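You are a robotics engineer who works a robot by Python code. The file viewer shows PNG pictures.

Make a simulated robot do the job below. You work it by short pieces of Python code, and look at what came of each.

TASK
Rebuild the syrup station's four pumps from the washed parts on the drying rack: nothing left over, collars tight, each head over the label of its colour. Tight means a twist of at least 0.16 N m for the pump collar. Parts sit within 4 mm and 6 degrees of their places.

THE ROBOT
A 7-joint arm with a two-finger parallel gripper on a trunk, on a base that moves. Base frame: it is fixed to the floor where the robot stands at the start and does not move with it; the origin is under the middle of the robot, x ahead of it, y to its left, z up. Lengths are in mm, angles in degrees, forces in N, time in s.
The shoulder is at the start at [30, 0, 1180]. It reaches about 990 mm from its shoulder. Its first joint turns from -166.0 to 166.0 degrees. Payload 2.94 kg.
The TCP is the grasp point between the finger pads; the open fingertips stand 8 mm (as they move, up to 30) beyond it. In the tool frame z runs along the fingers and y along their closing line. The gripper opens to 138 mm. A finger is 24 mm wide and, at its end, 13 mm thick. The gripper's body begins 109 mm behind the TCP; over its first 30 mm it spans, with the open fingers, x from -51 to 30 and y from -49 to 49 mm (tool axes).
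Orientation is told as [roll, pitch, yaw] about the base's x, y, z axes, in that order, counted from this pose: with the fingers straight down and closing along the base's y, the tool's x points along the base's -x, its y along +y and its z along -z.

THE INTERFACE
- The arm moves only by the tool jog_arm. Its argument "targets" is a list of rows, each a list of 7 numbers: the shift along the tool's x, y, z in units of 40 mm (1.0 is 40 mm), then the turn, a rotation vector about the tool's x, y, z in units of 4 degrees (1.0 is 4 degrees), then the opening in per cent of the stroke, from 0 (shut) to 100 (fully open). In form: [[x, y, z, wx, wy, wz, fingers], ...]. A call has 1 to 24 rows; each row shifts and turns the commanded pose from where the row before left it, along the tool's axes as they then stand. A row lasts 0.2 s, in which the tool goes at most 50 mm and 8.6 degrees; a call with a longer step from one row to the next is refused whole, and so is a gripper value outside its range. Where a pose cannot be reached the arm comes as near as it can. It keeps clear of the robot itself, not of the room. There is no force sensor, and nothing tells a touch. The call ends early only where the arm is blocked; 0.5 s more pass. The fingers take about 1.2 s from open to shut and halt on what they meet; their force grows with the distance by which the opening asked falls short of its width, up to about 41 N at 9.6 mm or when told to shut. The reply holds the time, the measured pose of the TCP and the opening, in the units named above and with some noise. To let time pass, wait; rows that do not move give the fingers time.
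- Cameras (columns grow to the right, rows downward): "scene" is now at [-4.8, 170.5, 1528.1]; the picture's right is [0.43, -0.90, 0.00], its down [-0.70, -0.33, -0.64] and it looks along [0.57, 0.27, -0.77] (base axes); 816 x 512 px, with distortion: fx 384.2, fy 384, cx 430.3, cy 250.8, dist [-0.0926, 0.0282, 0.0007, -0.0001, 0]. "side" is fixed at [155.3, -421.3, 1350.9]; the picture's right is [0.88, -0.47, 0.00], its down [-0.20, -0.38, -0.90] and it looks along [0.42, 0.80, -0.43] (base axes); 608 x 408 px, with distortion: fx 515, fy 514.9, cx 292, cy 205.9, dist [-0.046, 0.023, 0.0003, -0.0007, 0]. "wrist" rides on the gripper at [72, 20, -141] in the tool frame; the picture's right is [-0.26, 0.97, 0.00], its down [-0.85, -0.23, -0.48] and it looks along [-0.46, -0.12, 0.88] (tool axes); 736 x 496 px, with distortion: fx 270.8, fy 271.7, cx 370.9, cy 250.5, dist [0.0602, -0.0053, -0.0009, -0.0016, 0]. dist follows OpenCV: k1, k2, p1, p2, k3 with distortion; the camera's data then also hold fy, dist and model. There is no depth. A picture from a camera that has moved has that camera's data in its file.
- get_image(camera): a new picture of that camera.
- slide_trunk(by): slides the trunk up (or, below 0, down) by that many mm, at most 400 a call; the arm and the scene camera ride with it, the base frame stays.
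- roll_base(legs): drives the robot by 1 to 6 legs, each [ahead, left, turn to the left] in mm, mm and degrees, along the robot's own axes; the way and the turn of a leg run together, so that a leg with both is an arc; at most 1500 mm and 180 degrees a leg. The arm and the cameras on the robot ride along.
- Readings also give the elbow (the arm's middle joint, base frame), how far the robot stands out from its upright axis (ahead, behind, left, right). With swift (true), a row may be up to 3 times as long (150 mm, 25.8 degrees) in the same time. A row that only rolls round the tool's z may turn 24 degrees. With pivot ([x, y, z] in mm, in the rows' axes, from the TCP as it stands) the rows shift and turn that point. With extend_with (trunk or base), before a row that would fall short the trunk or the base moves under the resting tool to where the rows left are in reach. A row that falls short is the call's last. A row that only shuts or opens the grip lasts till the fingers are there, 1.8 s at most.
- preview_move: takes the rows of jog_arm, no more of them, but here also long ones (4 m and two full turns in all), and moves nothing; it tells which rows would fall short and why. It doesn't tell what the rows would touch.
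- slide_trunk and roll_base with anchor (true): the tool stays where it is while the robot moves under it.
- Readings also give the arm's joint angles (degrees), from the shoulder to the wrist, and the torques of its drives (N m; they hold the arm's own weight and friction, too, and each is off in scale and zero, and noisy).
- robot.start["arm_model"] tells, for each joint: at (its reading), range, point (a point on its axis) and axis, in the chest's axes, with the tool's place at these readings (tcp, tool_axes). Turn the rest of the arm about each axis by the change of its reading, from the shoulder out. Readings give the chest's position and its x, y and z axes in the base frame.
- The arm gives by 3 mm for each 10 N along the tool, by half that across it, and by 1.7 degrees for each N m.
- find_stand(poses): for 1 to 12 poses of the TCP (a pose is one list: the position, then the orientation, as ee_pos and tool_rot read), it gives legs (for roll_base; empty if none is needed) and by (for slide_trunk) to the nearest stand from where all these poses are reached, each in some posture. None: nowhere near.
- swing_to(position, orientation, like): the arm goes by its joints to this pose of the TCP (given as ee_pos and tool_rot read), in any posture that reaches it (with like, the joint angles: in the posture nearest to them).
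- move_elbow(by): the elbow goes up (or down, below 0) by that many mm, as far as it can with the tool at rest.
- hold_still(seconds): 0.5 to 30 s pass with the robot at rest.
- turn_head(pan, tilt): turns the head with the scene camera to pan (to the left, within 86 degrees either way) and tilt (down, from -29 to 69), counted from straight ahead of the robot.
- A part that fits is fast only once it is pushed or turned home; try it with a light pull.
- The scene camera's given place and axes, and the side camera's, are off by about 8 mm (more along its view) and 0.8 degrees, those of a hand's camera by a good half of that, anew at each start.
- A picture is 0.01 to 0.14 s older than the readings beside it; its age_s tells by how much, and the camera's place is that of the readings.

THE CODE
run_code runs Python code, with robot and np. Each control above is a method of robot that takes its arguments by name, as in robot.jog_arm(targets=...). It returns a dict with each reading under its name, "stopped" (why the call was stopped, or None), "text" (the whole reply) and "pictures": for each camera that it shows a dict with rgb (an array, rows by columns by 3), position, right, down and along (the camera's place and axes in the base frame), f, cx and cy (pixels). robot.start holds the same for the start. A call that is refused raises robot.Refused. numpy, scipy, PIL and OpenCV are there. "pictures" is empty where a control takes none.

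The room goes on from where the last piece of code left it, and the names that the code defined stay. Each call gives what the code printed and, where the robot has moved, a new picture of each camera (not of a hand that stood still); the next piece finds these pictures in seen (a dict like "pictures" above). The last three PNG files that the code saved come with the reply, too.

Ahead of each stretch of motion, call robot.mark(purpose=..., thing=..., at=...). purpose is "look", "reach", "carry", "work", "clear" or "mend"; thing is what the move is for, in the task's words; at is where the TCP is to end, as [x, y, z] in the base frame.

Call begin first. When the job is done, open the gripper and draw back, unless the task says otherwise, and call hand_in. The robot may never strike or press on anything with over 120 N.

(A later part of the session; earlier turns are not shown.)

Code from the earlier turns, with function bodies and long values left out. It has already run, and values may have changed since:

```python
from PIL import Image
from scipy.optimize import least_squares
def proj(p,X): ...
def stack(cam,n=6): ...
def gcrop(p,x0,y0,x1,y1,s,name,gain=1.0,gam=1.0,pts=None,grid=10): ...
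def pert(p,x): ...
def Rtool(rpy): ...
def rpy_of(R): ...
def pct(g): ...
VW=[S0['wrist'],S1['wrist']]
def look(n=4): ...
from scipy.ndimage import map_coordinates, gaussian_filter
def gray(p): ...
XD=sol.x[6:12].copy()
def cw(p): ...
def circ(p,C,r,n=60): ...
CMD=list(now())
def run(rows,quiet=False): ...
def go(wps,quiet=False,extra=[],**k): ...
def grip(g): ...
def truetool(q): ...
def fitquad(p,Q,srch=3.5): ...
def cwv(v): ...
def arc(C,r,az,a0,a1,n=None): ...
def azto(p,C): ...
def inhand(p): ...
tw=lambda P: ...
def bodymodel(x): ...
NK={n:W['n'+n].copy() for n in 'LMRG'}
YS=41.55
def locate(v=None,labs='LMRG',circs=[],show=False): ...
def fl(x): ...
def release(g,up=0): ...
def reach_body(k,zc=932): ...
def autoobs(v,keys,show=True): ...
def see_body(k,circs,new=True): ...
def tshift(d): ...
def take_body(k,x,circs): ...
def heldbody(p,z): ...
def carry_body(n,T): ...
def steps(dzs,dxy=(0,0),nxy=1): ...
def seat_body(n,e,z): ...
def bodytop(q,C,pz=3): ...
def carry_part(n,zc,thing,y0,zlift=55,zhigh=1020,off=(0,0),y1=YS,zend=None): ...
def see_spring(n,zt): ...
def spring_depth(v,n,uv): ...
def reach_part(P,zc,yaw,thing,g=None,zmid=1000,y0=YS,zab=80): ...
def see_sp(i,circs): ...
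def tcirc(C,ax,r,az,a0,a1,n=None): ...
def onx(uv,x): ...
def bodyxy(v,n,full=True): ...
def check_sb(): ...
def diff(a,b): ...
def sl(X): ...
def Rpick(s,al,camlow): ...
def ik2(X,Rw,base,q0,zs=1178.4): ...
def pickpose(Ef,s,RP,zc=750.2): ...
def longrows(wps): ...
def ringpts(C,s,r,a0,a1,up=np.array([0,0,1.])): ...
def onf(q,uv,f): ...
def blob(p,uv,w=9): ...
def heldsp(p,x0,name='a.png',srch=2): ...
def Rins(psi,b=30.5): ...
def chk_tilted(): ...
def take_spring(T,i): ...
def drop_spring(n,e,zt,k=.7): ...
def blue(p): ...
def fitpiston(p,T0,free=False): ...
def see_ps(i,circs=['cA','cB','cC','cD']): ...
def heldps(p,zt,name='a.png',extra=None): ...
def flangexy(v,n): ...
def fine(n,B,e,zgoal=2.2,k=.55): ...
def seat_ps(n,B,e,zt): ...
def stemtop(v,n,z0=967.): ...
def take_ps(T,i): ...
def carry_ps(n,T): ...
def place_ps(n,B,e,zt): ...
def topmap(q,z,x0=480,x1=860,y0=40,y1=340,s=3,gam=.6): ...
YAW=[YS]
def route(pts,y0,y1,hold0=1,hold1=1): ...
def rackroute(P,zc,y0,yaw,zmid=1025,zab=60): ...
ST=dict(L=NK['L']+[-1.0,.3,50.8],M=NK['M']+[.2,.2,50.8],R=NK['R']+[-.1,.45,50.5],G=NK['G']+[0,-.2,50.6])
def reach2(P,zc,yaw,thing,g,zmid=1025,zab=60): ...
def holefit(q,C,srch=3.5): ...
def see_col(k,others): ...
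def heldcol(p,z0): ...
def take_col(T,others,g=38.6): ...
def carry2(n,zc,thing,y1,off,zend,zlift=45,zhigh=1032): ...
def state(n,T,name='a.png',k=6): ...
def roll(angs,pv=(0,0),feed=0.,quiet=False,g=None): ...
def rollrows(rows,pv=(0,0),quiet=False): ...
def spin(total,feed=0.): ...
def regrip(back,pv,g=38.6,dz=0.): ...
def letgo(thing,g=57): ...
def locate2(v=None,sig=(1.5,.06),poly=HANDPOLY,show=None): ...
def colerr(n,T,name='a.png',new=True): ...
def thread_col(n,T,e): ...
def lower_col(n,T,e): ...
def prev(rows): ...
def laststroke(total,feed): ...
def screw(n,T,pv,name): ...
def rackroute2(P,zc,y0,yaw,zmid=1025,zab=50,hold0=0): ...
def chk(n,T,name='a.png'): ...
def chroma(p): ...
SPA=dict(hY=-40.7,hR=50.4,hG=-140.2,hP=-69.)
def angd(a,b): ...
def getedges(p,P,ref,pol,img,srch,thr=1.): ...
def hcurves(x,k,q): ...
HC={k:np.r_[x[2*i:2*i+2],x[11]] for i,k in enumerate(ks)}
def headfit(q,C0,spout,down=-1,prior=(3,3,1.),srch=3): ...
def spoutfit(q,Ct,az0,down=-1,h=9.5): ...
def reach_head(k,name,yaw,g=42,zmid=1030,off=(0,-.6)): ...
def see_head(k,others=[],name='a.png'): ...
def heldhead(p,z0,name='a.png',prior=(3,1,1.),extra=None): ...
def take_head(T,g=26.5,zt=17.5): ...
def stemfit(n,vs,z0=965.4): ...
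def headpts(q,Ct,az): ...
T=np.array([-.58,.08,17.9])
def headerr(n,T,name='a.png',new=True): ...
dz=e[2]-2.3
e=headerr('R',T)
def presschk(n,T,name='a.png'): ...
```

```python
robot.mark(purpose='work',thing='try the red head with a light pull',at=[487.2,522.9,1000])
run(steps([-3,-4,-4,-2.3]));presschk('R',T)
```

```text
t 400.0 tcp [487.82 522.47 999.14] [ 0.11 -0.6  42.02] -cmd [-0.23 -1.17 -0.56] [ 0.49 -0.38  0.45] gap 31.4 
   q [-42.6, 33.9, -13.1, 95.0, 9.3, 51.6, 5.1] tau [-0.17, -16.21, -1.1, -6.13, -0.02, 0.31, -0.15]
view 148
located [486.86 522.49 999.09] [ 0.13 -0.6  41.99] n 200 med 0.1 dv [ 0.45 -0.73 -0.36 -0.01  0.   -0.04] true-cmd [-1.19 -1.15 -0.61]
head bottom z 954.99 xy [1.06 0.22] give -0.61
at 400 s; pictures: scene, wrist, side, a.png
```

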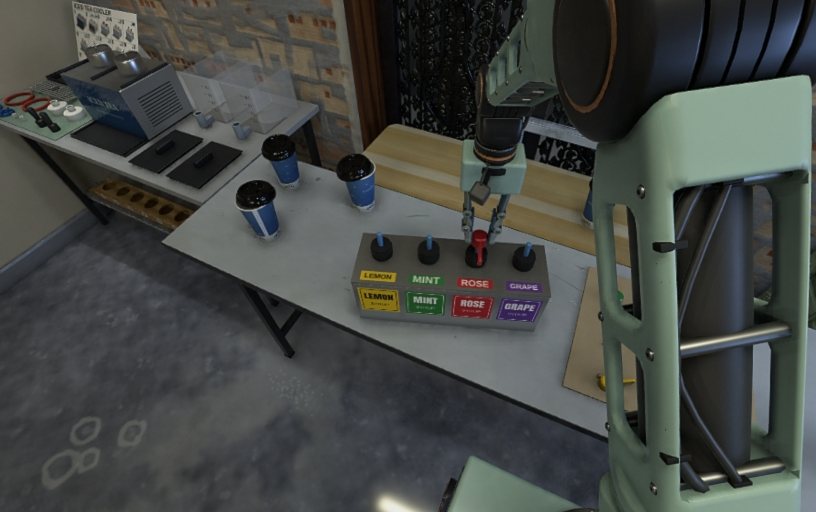

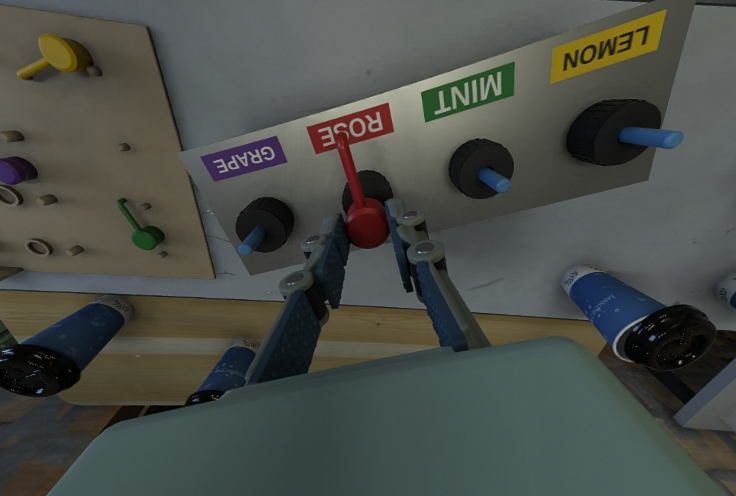

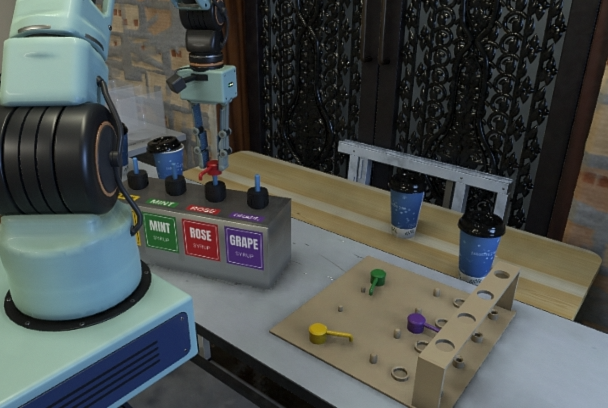

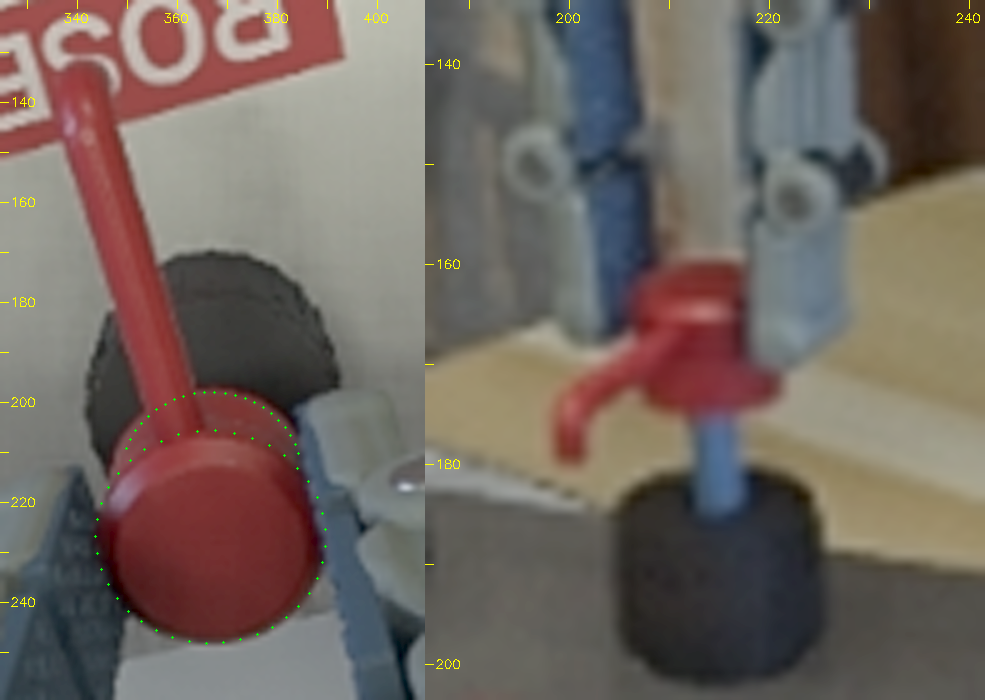

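```python
tiles=[]
for k,v in [('hY',121),('hR',22),('hG',27),('hP',79)]:
    q=cwv(v);C=HC[k];az=azto(q,C);g=gaussian_filter(gray(q),.5);zs=np.arange(758,772,.25)
    sc=[]
    for z in zs:
        P=arc([C[0],C[1],z],13.76,az,-45,45,30);th=np.arctan2(P[:,1]-C[1],P[:,0]-C[0]);P=P[angd(th,np.radians(SPA[k]))>.6]
        f=lambda dz:map_coordinates(g,proj(q,P+[0,0,dz])[:,::-1].T,order=3).mean()
        sc.append(f(0)-.5*(f(1.5)+f(-1.5)))
    z=zs[np.argmax(sc)];print(k,v,'seam height',z-752.4,round(max(sc),1))
```

```text
hY 121 seam height 13.350000000000023 8.7
hR 22 seam height 12.100000000000023 4.6
hG 27 seam height 13.100000000000023 6.7
hP 79 seam height 12.350000000000023 2.8
at 400 s; pictures: none, as the robot has not moved
```

```python
for i,dz in enumerate([6,5,4]):
    run(steps([-dz*.5,-dz*.5]));z,gv=presschk('R',T,'abc'[i]+'.png')
    if gv<-1.8: break
```

```text
t 400.7 tcp [ 487.01  523.88 1005.76] [ 0.12 -0.62 41.91] -cmd [-1.04  0.24  0.07] [ 0.5  -0.39  0.34] gap 31.4 
   q [-42.7, 33.5, -13.2, 94.5, 9.1, 52.4, 5.4] tau [-1.24, -16.36, -0.99, -6.08, -0.09, 0.27, -0.08]
view 149
located [ 487.08  523.48 1005.43] [ 0.12 -0.62 41.92] n 199 med 0.09 dv [-0.42 -0.25  0.23 -0.01 -0.01  0.01] true-cmd [-0.97 -0.16 -0.26]
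head bottom z 961.34 xy [1.3  1.22] give -0.26
t 401.4 tcp [ 488.84  522.39 1010.95] [ 0.03 -0.67 41.91] -cmd [ 0.79 -1.25  0.26] [ 0.46 -0.48  0.34] gap 31.4 
   q [-42.7, 33.0, -13.3, 94.4, 9.0, 53.1, 5.3] tau [-0.58, -15.23, -0.98, -5.99, -0.07, 0.26, -0.05]
view 150
located [ 487.25  522.65 1011.18] [ 0.07 -0.66 41.96] n 197 med 0.1 dv [ 0.79 -0.98 -0.84 -0.02 -0.05  0.02] true-cmd [-0.81 -0.99  0.49]
head bottom z 967.09 xy [1.52 0.38] give 0.49
t 402.2 tcp [ 488.46  523.08 1012.24] [ 0.19 -0.55 41.91] -cmd [ 0.41 -0.56 -2.46] [ 0.5  -0.28  0.34] gap 31.4 
   q [-42.7, 32.9, -13.3, 94.3, 8.9, 53.4, 5.4] tau [-0.41, -18.7, -1.29, -7.3, -0.08, 0.09, -0.15]
view 151
located [ 487.19  522.31 1012.16] [ 0.14 -0.53 41.96] n 199 med 0.1 dv [-0.07 -1.34 -0.65 -0.    0.02  0.06] true-cmd [-0.87 -1.33 -2.53]
head bottom z 968.07 xy [1.35 0.01] give -2.53
at 402 s; pictures: scene, wrist, side, a.png, b.png, c.png
```

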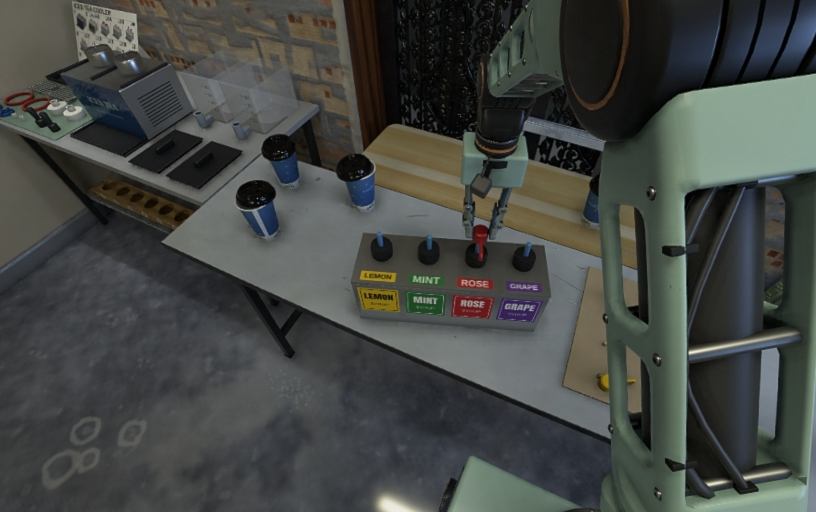

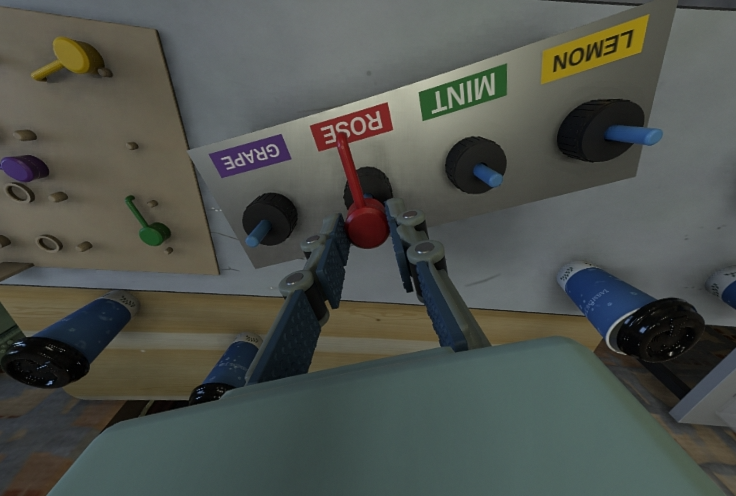

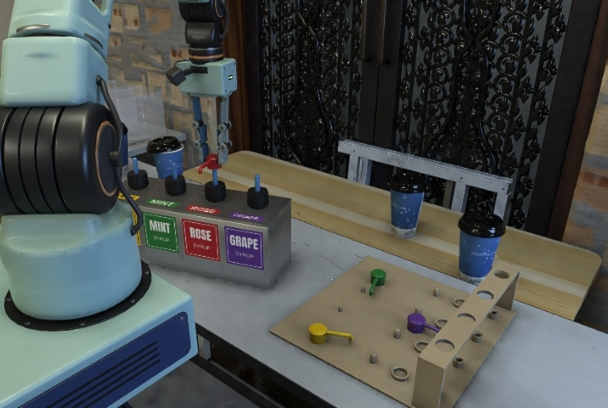

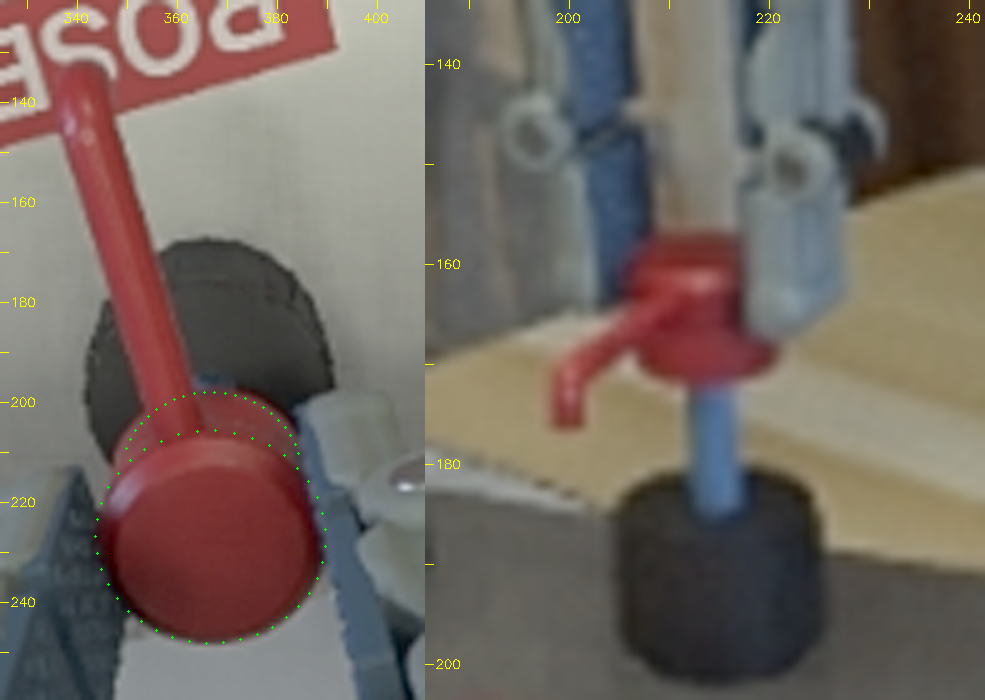

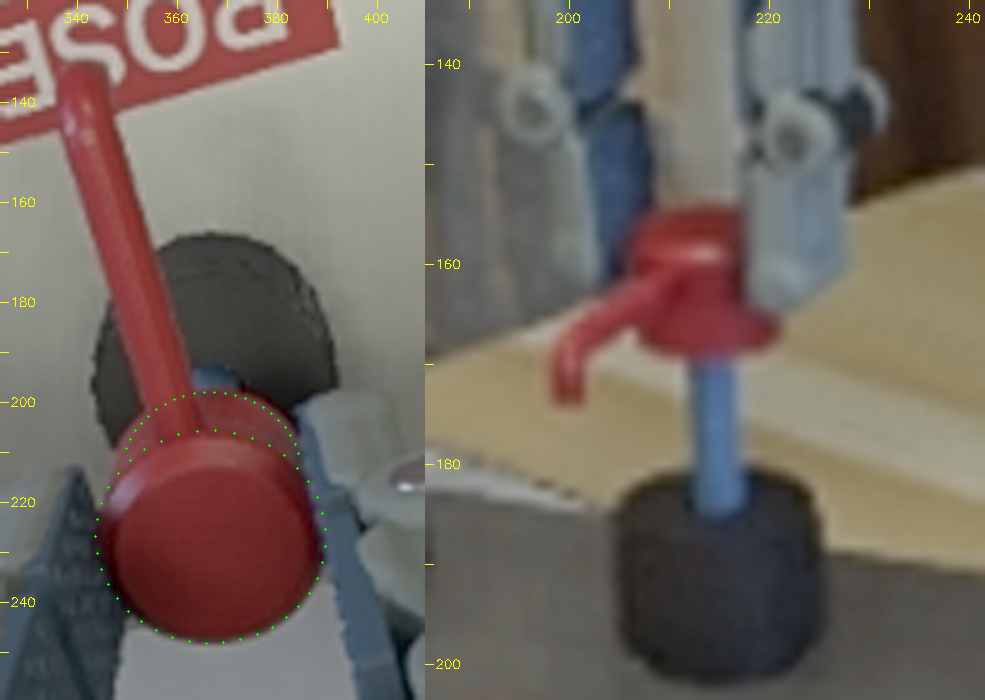

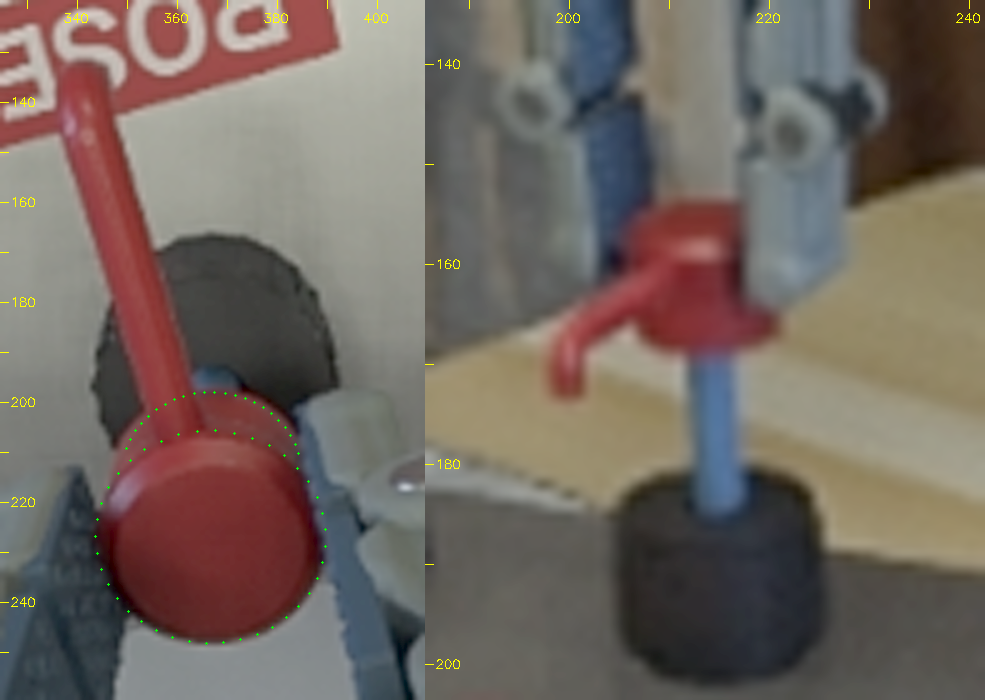

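```python
robot.mark(purpose='work',thing='set the red head back down',at=[487.2,522.9,995])
run(steps([3,5,5,4,2.7,1.5],(-.4,0),2));z,gv=presschk('R',T)
if z<953.5:
    robot.mark(purpose='clear',thing='red head',at=[487.2,522.9,1035])
    run(steps([-1.5])+grip(pct(44)),quiet=True)
    p=look();X,R,q=locate2();C,e_,P=headfit(q,np.r_[NK['R'][:2],978.3],221.55,prior=(3,3,2));y,P2=spoutfit(q,C,221.55,h=7.5);print((C-NK['R']).round(2),C[2].round(1),y.round(1))
    gcrop(p,300,115,440,275,5,'b.png',gam=.6,pts=np.vstack([P,P2]))
```

```text
t 403.7 tcp [486.91 522.15 997.35] [ 0.12 -0.84 41.92] -cmd [-0.74 -1.49  3.86] [ 0.65 -0.55  0.35] gap 31.4 
   q [-42.5, 34.2, -12.8, 95.2, 9.2, 50.9, 5.4] tau [-1.06, -14.27, -0.65, -4.13, 0.02, 0.21, -0.1]
view 152
located [485.98 523.26 996.46] [ 0.13 -0.84 41.95] n 198 med 0.1 dv [ 1.33 -0.71  0.62 -0.01 -0.03  0.02] true-cmd [-1.67 -0.38  2.97]
head bottom z 952.37 xy [0.33 1.12] give 2.97
view 153
located [486.72 522.71 995.16] [ 0.12 -0.31 41.97] n 198 med 0.1 dv [ 0.64 -0.48 -0.04 -0.01  0.   -0.03] true-cmd [-0.94 -0.93  0.17]
[-0.75  0.13 63.77] 978.5 [221.5   3.2   3.2]
at 404 s; pictures: scene, wrist, side, a.png, b.png
```

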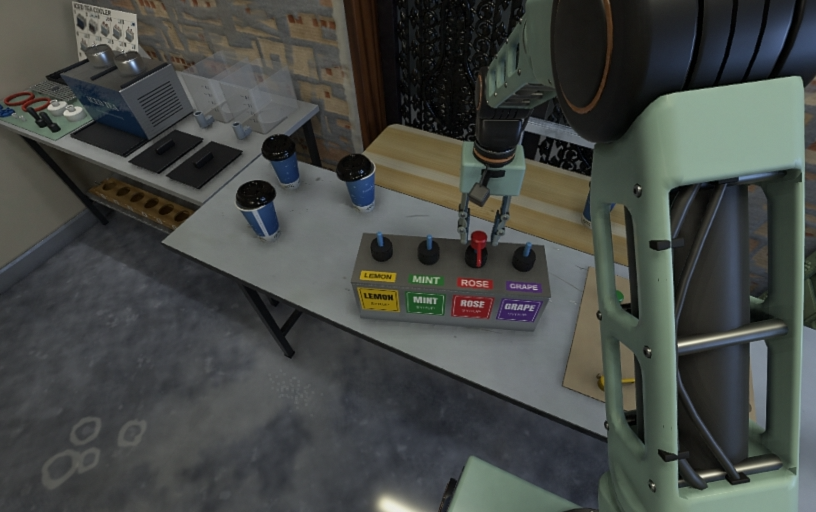

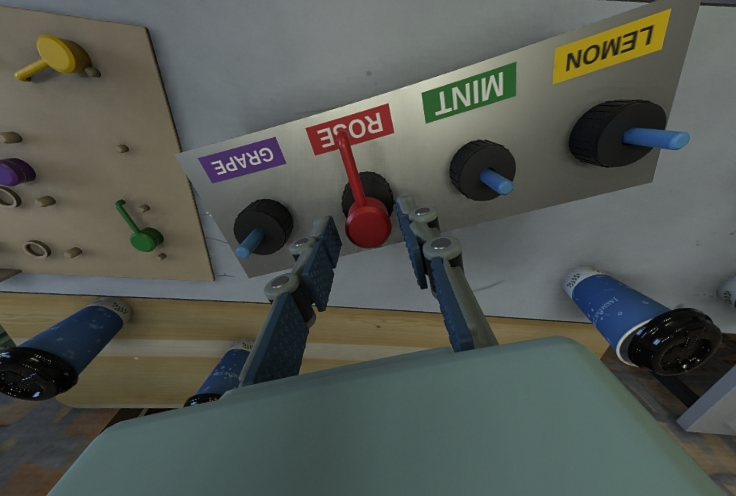

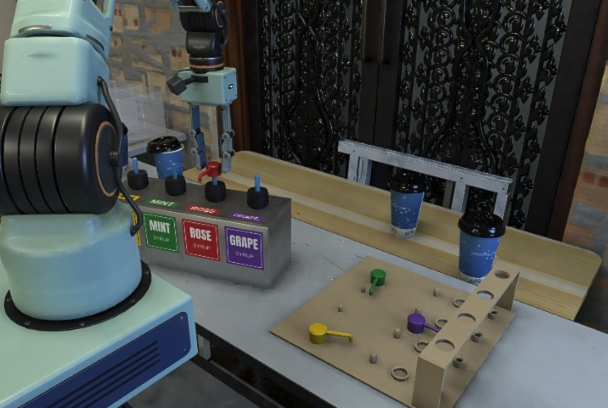

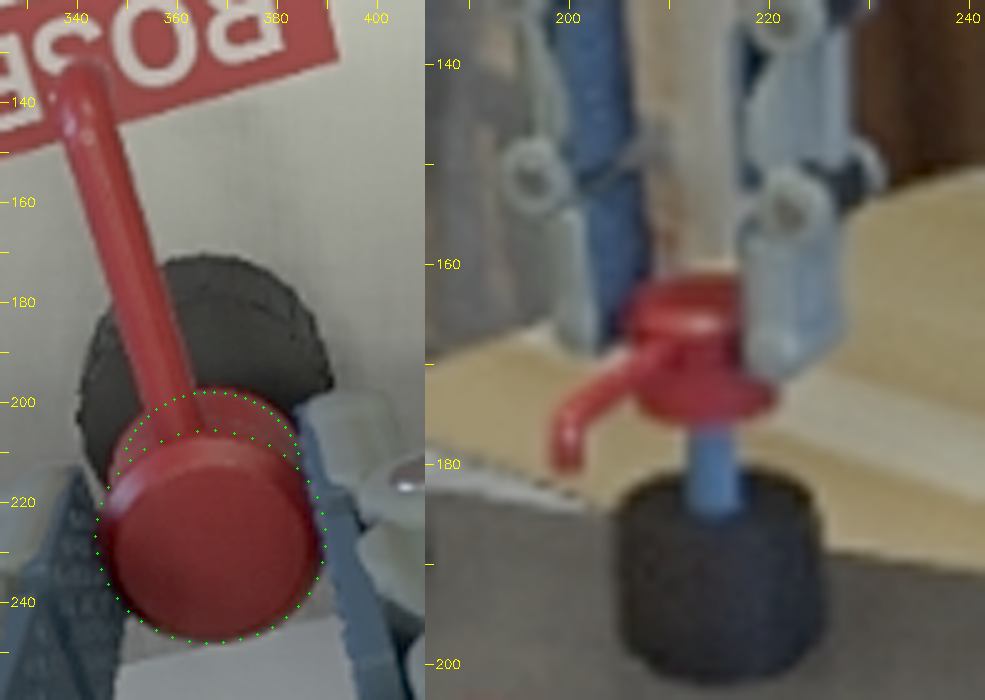

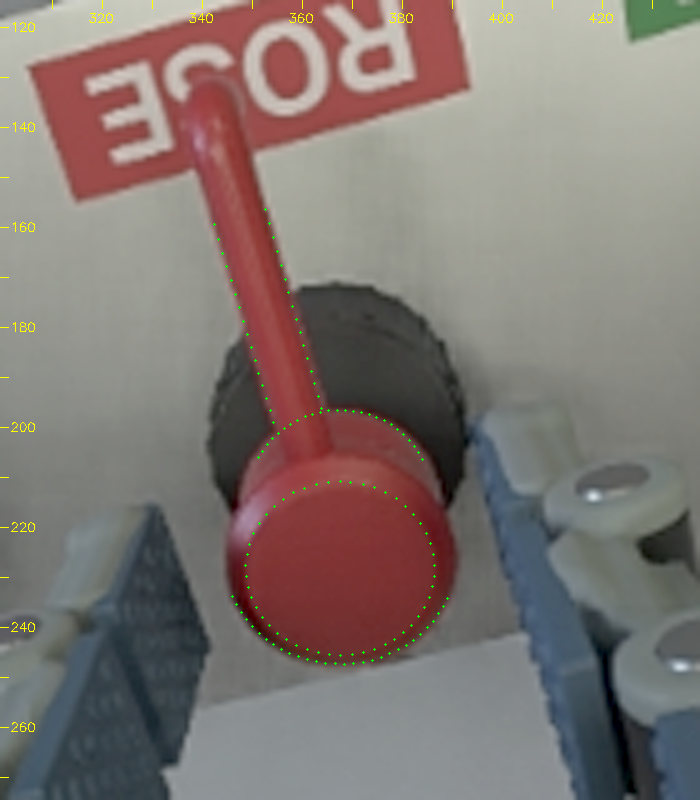

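```python
r=reach_head('hG','green head',SPA['hG']+180,g=44,zmid=1035,off=(-.3,0))
T,sa=see_head('hG',['hY','hP'])
```

```text
t 408.2 tcp [738.62 278.87 796.82] [-0.12 -0.53 39.32] -cmd [ 3.87 -0.03  0.32] [ 0.25 -0.48  0.17] gap 43.8 
   q [-3.9, 63.0, -11.1, 77.8, 15.5, 40.2, -31.2] tau [-0.45, -20.63, -1.14, -4.4, 0.01, 0.17, -0.17]
view 154
hP [ 1.7  -0.48 -0.  ] 0.27
hG [ 1.32 -0.76 -0.  ] 0.34
tcp [737.02 279.54 797.21] by place [ 2.11  0.78 18.58] head in tool [ 2.   0.8 19.3] 0.3 spout [-0.07  3.15  6.04]
at 408 s; pictures: scene, wrist, side, a.png
```

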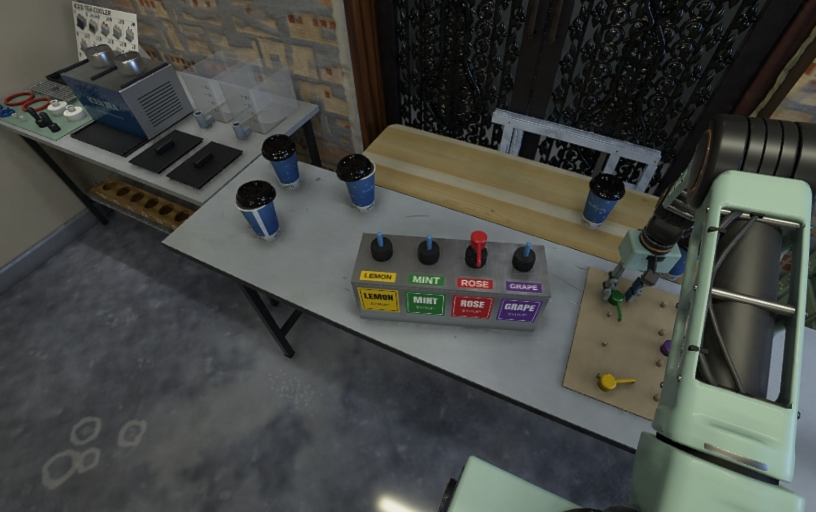

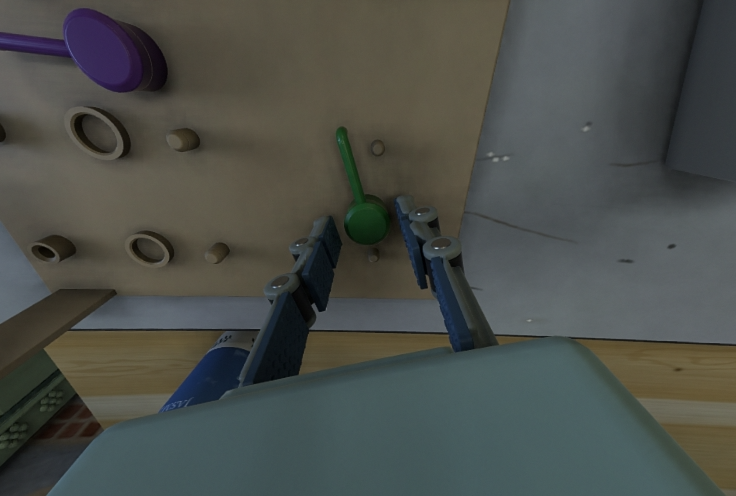

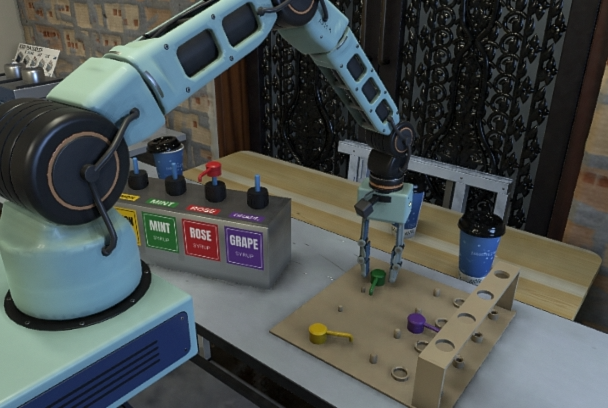

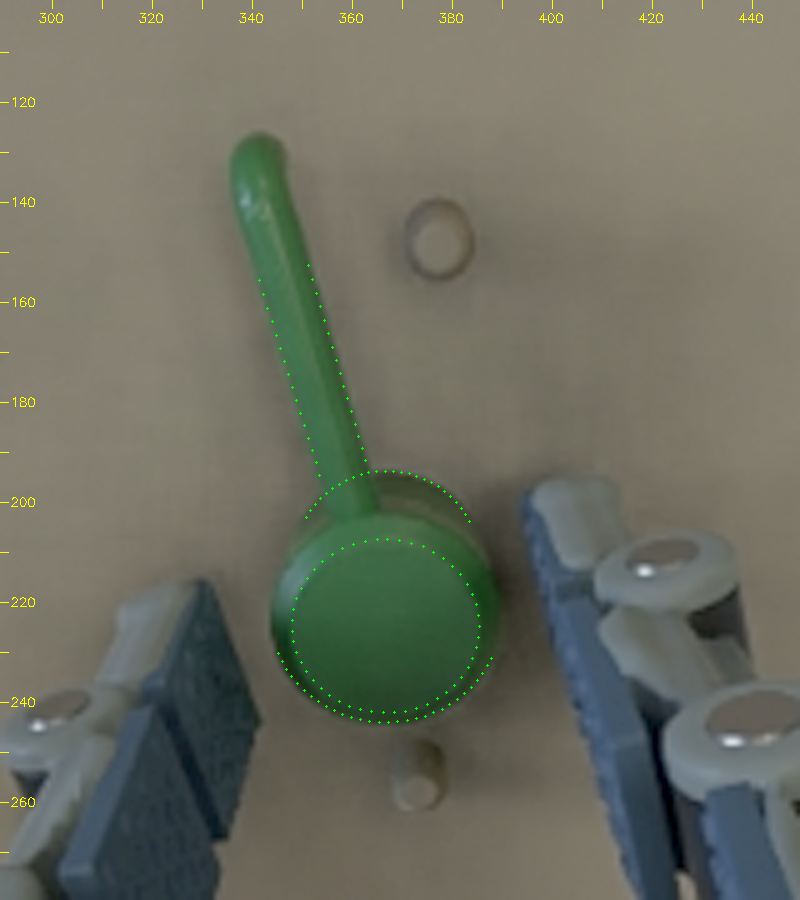

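```python
def getedges3(p,P,ref,srch,thr=2.):
    im=p['rgb'].astype(float);im=im-.6*im.mean(-1,keepdims=True);g=gaussian_filter(im,(.6,.6,0))
    f=lambda Q: np.stack([map_coordinates(g[...,k],[Q[...,1],Q[...,0]],order=3,mode='nearest') for k in range(3)],-1)
    a=proj(p,P);t=np.gradient(a,axis=0);nn=np.c_[t[:,1],-t[:,0]];nn/=np.linalg.norm(nn,axis=1)[:,None];nn*=np.sign(((a-proj(p,ref))*nn).sum(1))[:,None]
    s=np.arange(-srch,srch+.01,.1);Q=a[:,None]+s[None,:,None]*nn[:,None];D=np.linalg.norm(f(Q+.4*nn[:,None])-f(Q-.4*nn[:,None]),axis=-1)
    k=D.argmax(1);ok=(k>0)&(k<len(s)-1)&(D.max(1)>thr);return Q[np.arange(len(k)),k],nn,ok
def refine_head(q,C0,zp,spout=0,down=1,sz=.6):
    x=np.array(C0,float)
    def cur(x):
        Ct=np.array(x[:3]);C1=Ct+[0,0,down*3.35];Cb=Ct+[0,0,down*26.2];az=azto(q,C1)
        return [(arc(C1,15.79,az,125,235,30),C1),(arc(Cb,13.76,az,-55,50,26),Cb)]
    for s_ in (1.5,1.2):
        OB=[]
        for P,ref in cur(x):
            E,N,ok=getedges3(q,P,ref,s_);ok&=angd(np.arctan2(*(P-ref)[:,1::-1].T),np.radians(spout))>.5;OB.append((E,N,ok))
        so=least_squares(lambda y:np.concatenate([((proj(q,c[0])-E)*N).sum(1)[ok] for c,(E,N,ok) in zip(cur(y),OB)]+[[(y[2]-zp)/sz*1.5]]),x,loss='soft_l1',f_scale=.25);x=so.x
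    return x,[round(float(np.median(((proj(q,c[0])-E)*N).sum(1)[ok])),2) for c,(E,N,ok) in zip(cur(x),OB)]
for v in (142,143,144): print(v,*refine_head(inhand(VW[v]),[-.58,.08,17.9],17.9))
T,sa,g=take_head(np.array([2.0,.75,18.9]),g=23.5,zt=16.5)
print(refine_head(inhand(VW[-1]),T,T[2]))
q=cw(VW[-1]);C,e_,_=headfit(q,HC['hP'],SPA['hP'],prior=(3,3,.01));print(truetool(q)[0],C-HC['hP'])
```

```text
142 [-0.80912043  0.13667159 17.77868098] [-0.09, -0.5]
143 [-0.44606835  0.30442912 17.02533372] [-0.09, -0.39]
144 [-0.37778385  0.31610451 16.90764568] [-0.1, -0.38]
t 408.9 tcp [736.83 277.98 796.34] [-0.17 -0.53 39.26] -cmd [ 3.28 -0.48  2.  ] [ 0.2  -0.52  0.11] gap 31.6 
   q [-3.9, 63.0, -11.0, 78.2, 15.5, 39.8, -31.3] tau [-1.05, -19.61, -1.11, -4.81, 0.06, 0.28, -0.13]
view 155
held head [ 0.65  0.   18.19] 0.26 spout [-0.04  3.16  6.2 ]
(array([ 0.40147387,  0.2135106 , 17.84969824]), [-0.16, -0.31])
[736.82820708 277.98261563 796.33538419] [ 1.42833395 -1.92236819 -0.00010527]
at 409 s; pictures: scene, wrist, side, a.png
```

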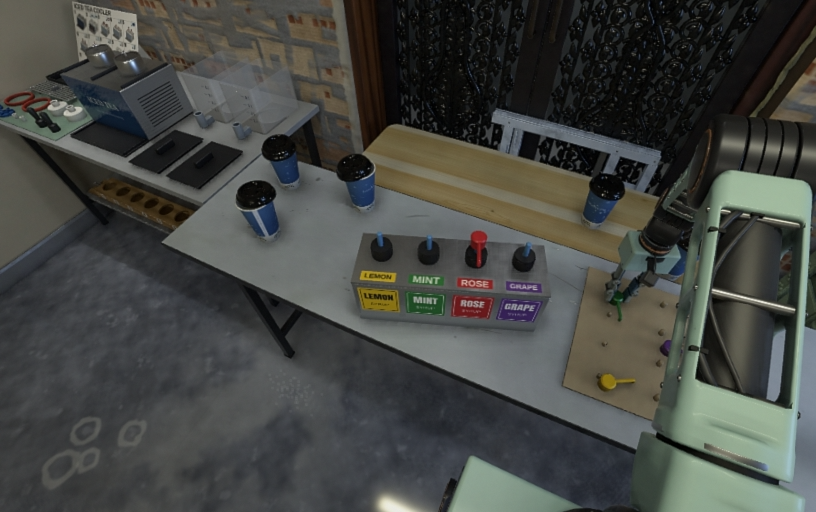

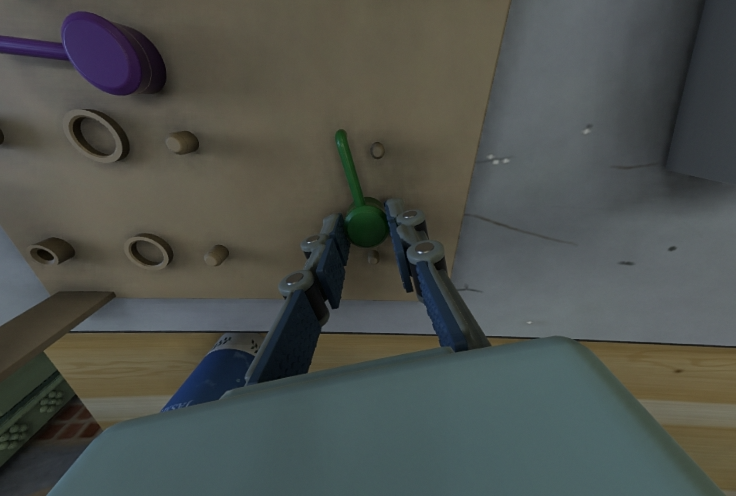

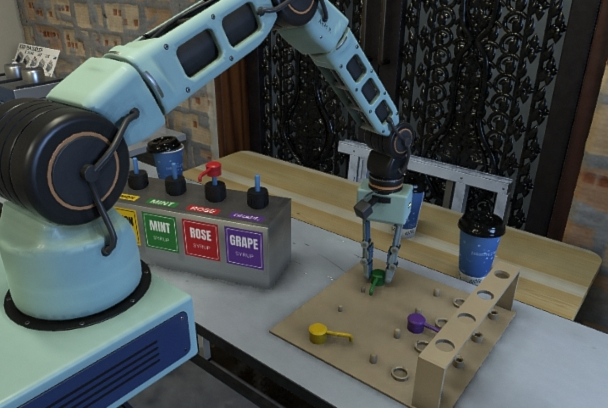

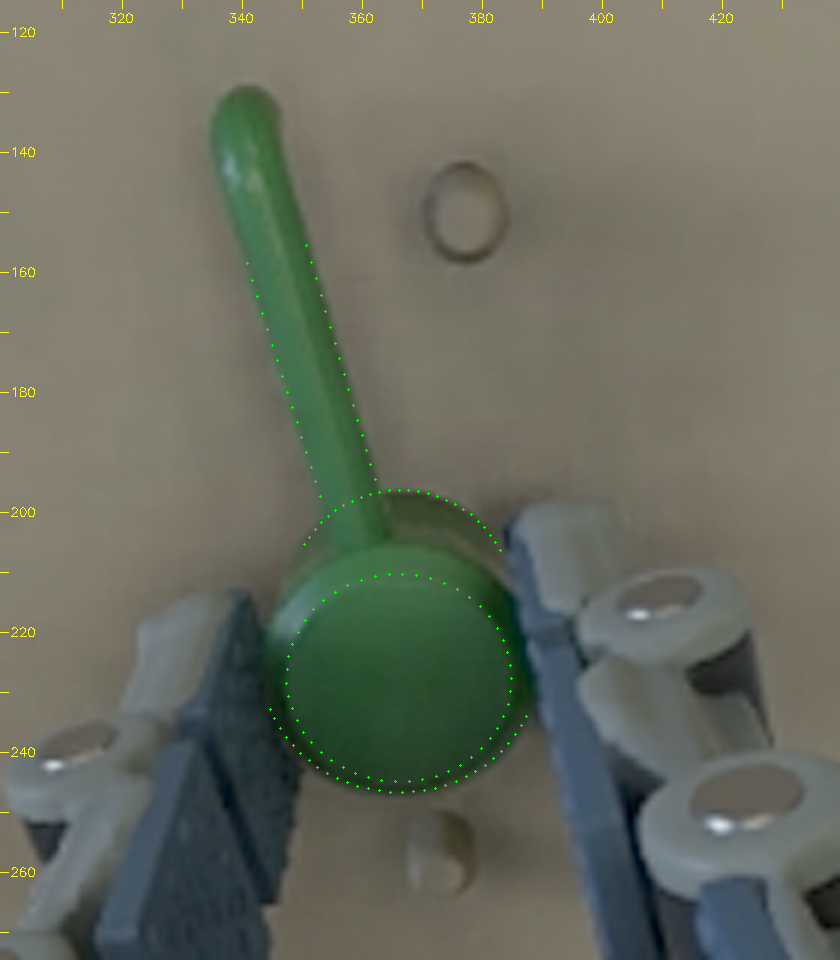

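```python
T=np.array([.5,.12,17.9])
stemfit('M',[143,144,148,150,153]);ST['M']=stemfit('M',[117,123,125,130,134,143,144,148,153]);ST['M'][2]=966.1
r=carry2('M',ST['M'][2]+5+26.2+T[2],'green head onto the mint pump',YS-.3,T+[.9,0,0],996,zhigh=1045)
e=headerr('M',T);print(refine_head(inhand(VW[-1]),T,T[2]))
```

```text
M [143, 144, 148, 150, 153] [ 0.77 -0.04 51.13] 965.83 0.1
M [117, 123, 125, 130, 134, 143, 144, 148, 153] [ 0.83 -0.46 51.68] 966.38 0.1
t 413.2 tcp [ 425.35  593.32 1015.19] [ 0.03 -0.62 41.74] -cmd [-0.6  -2.15 -0.01] [ 0.44 -0.44  0.49] gap 31.2 
   q [-50.4, 36.7, -11.3, 87.1, 7.9, 56.4, 16.5] tau [-0.91, -17.36, -0.92, -5.9, -0.03, 0.17, -0.11]
view 156
located [ 424.96  593.66 1014.13] [ 0.06 -0.62 41.7 ] n 197 med 0.09 dv [ 0.47 -0.66  0.83 -0.01  0.   -0.05] true-cmd [-1.   -1.81 -1.07]
socket - stem top [ 1.11 -0.57  3.93] yaw [ 0.1 -0.6 41.7]
(array([ 1.09518815,  0.35341223, 15.52519351]), [-0.11, -0.49])
at 413 s; pictures: scene, wrist, side, a.png
```

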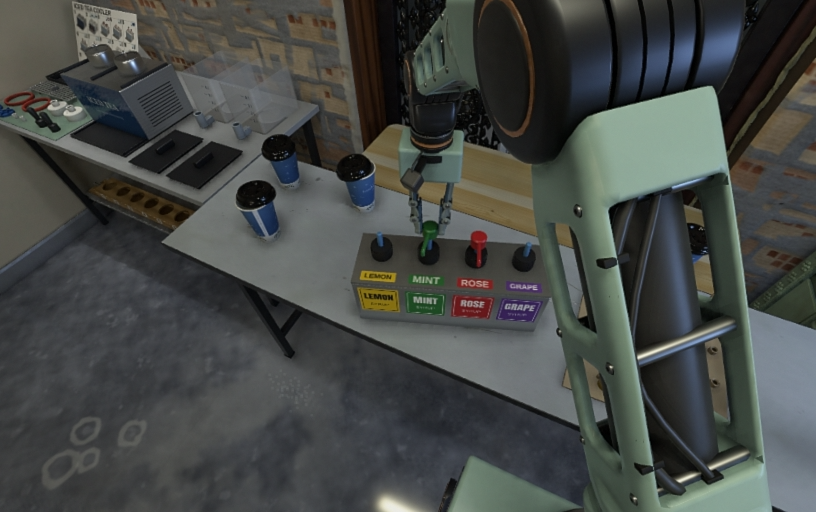

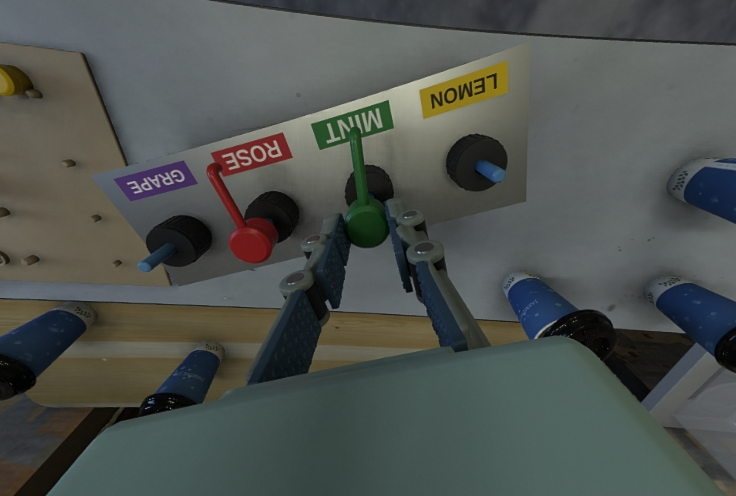

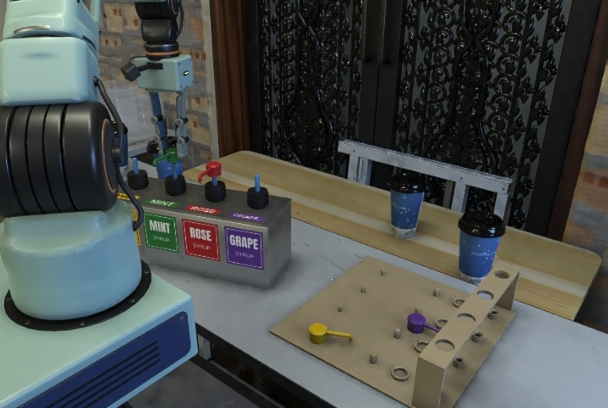

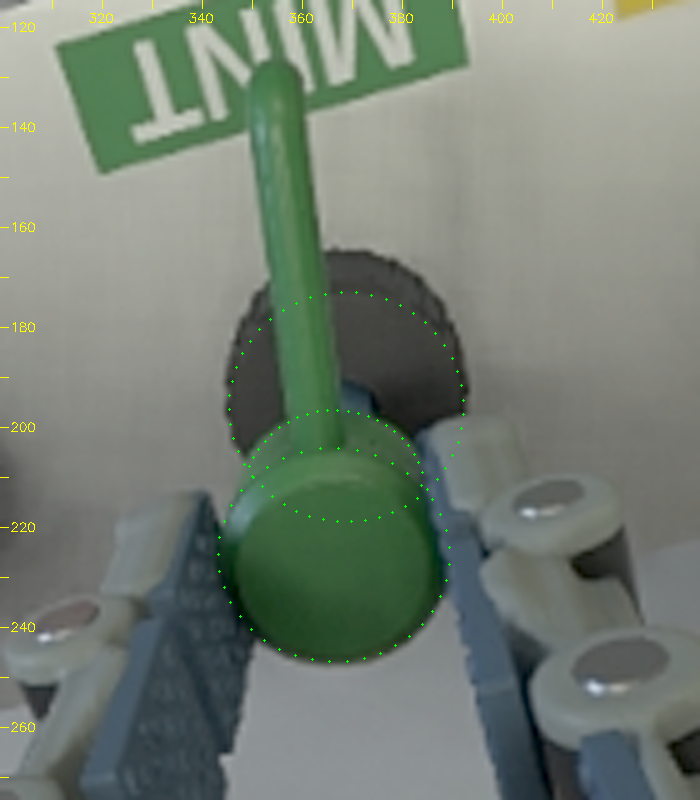

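```python
qh=inhand(VW[156]);T2,e_,P=headfit(qh,T,8,down=1,prior=(3,1,.3));y,P2=spoutfit(qh,T,8,down=1,h=7);print(T2.round(2),e_,y.round(2),refine_head(qh,T,17.9,spout=8,sz=.1))
Image.fromarray(np.hstack([gcrop(VW[155],325,115,400,255,7,None,gam=.55),gcrop(VW[156],325,115,400,255,7,None,gam=.55),gcrop(VW[156],325,115,400,255,7,None,gam=.55,pts=np.vstack([P,P2]))])).save('a.png')
q=cwv(156);C,e_,P=headfit(q,np.r_[NK['R'][:2],978.5],221.55,prior=(3,3,.5));print('red',(C-NK['R']).round(2),spoutfit(q,C,221.55,h=7)[0].round(1))
ps=pert(stack('side',3),XD);X,R=truetool(q);Ct=X+R@T
gcrop(ps,140,130,235,210,11,'b.png',gam=.7,pts=np.vstack([headpts(ps,Ct,221.7-y[0]),headpts(ps,C,221.5)]))
```

```text
[ 0.6  -0.   17.86] 0.35738779979747687 [8.89 3.2  1.1 ] (array([-0.16631853,  0.09228192, 17.89767355]), [-0.07, -0.98])
red [-1.28  0.9  64.96] [222.1   3.2   6.6]
at 413 s; pictures: a.png, b.png
```

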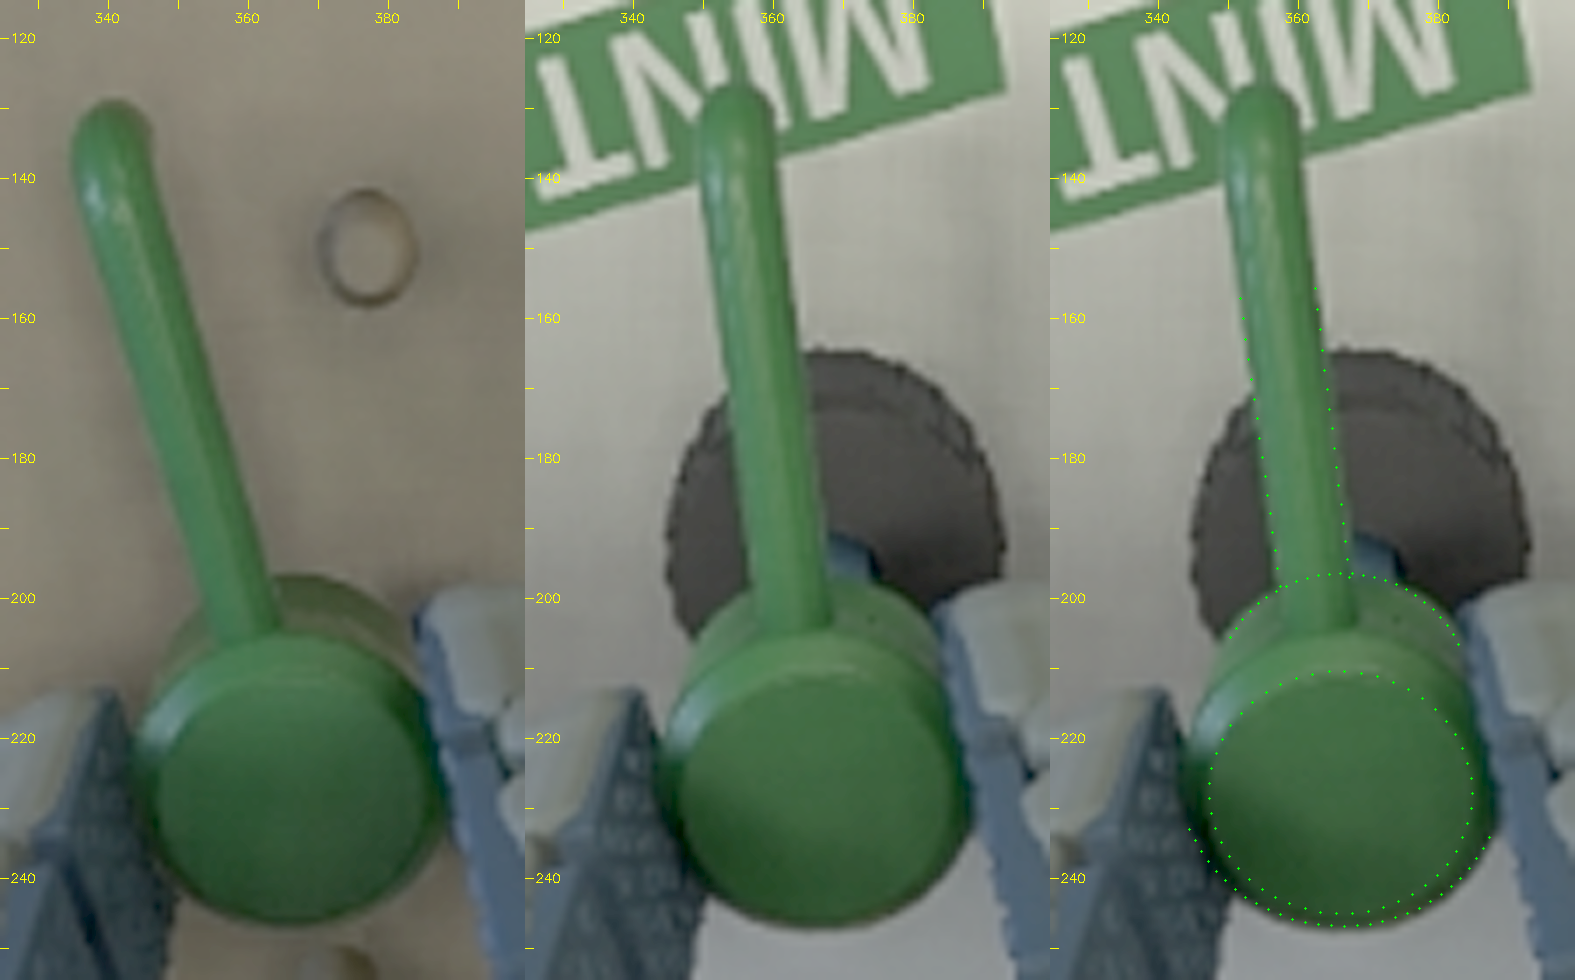

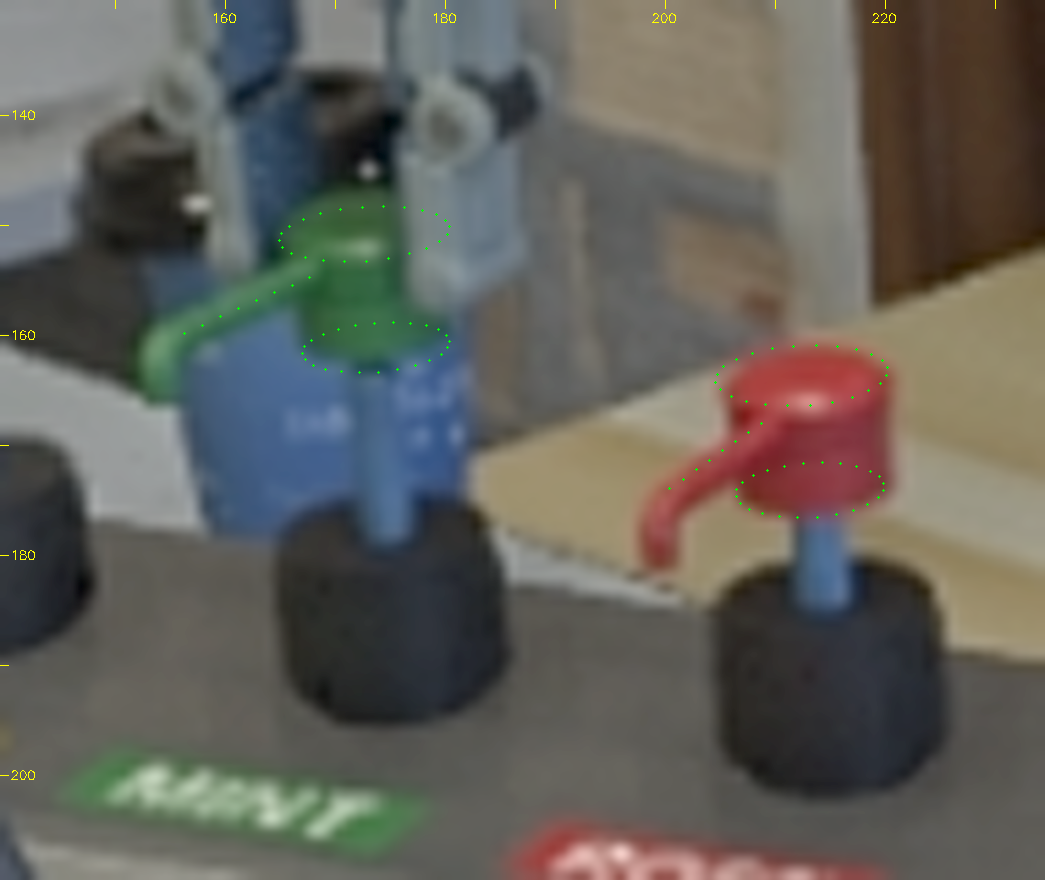

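```python
T=np.array([.35,.08,17.9]);e=headerr('M',T,new=False)
def align_head(n,T,e,dyaw=0,zgoal=2.4,k=.6):
    yw=YAW[0]+dyaw;d=np.r_[-e[:2]*k,zgoal-e[2]]+(CMD[1]-Rtool([0,0,yw]))@np.r_[T[:2],0]
    go([(CMD[0]+d,yw)],v=12,w=4,acc=3,quiet=True);YAW[0]=yw;return headerr(n,T)
e=align_head('M',T,e,8.7,zgoal=2.0)
```

```text
located [ 424.96  593.66 1014.13] [ 0.06 -0.62 41.7 ] n 197 med 0.09 dv [ 0.47 -0.66  0.83 -0.01  0.   -0.05] true-cmd [-1.   -1.81 -1.07]
socket - stem top [ 1.25 -0.5   3.93] yaw [ 0.1 -0.6 41.7]
view 157
located [ 423.6   594.95 1013.13] [-0.01 -0.56 50.04] n 199 med 0.1 dv [-0.01 -0.68  0.18 -0.01  0.01 -0.09] true-cmd [-1.58 -0.87 -0.14]
socket - stem top [-0.13  0.72  2.93] yaw [-0.  -0.6 50. ]
at 414 s; pictures: scene, wrist, side, a.png
```

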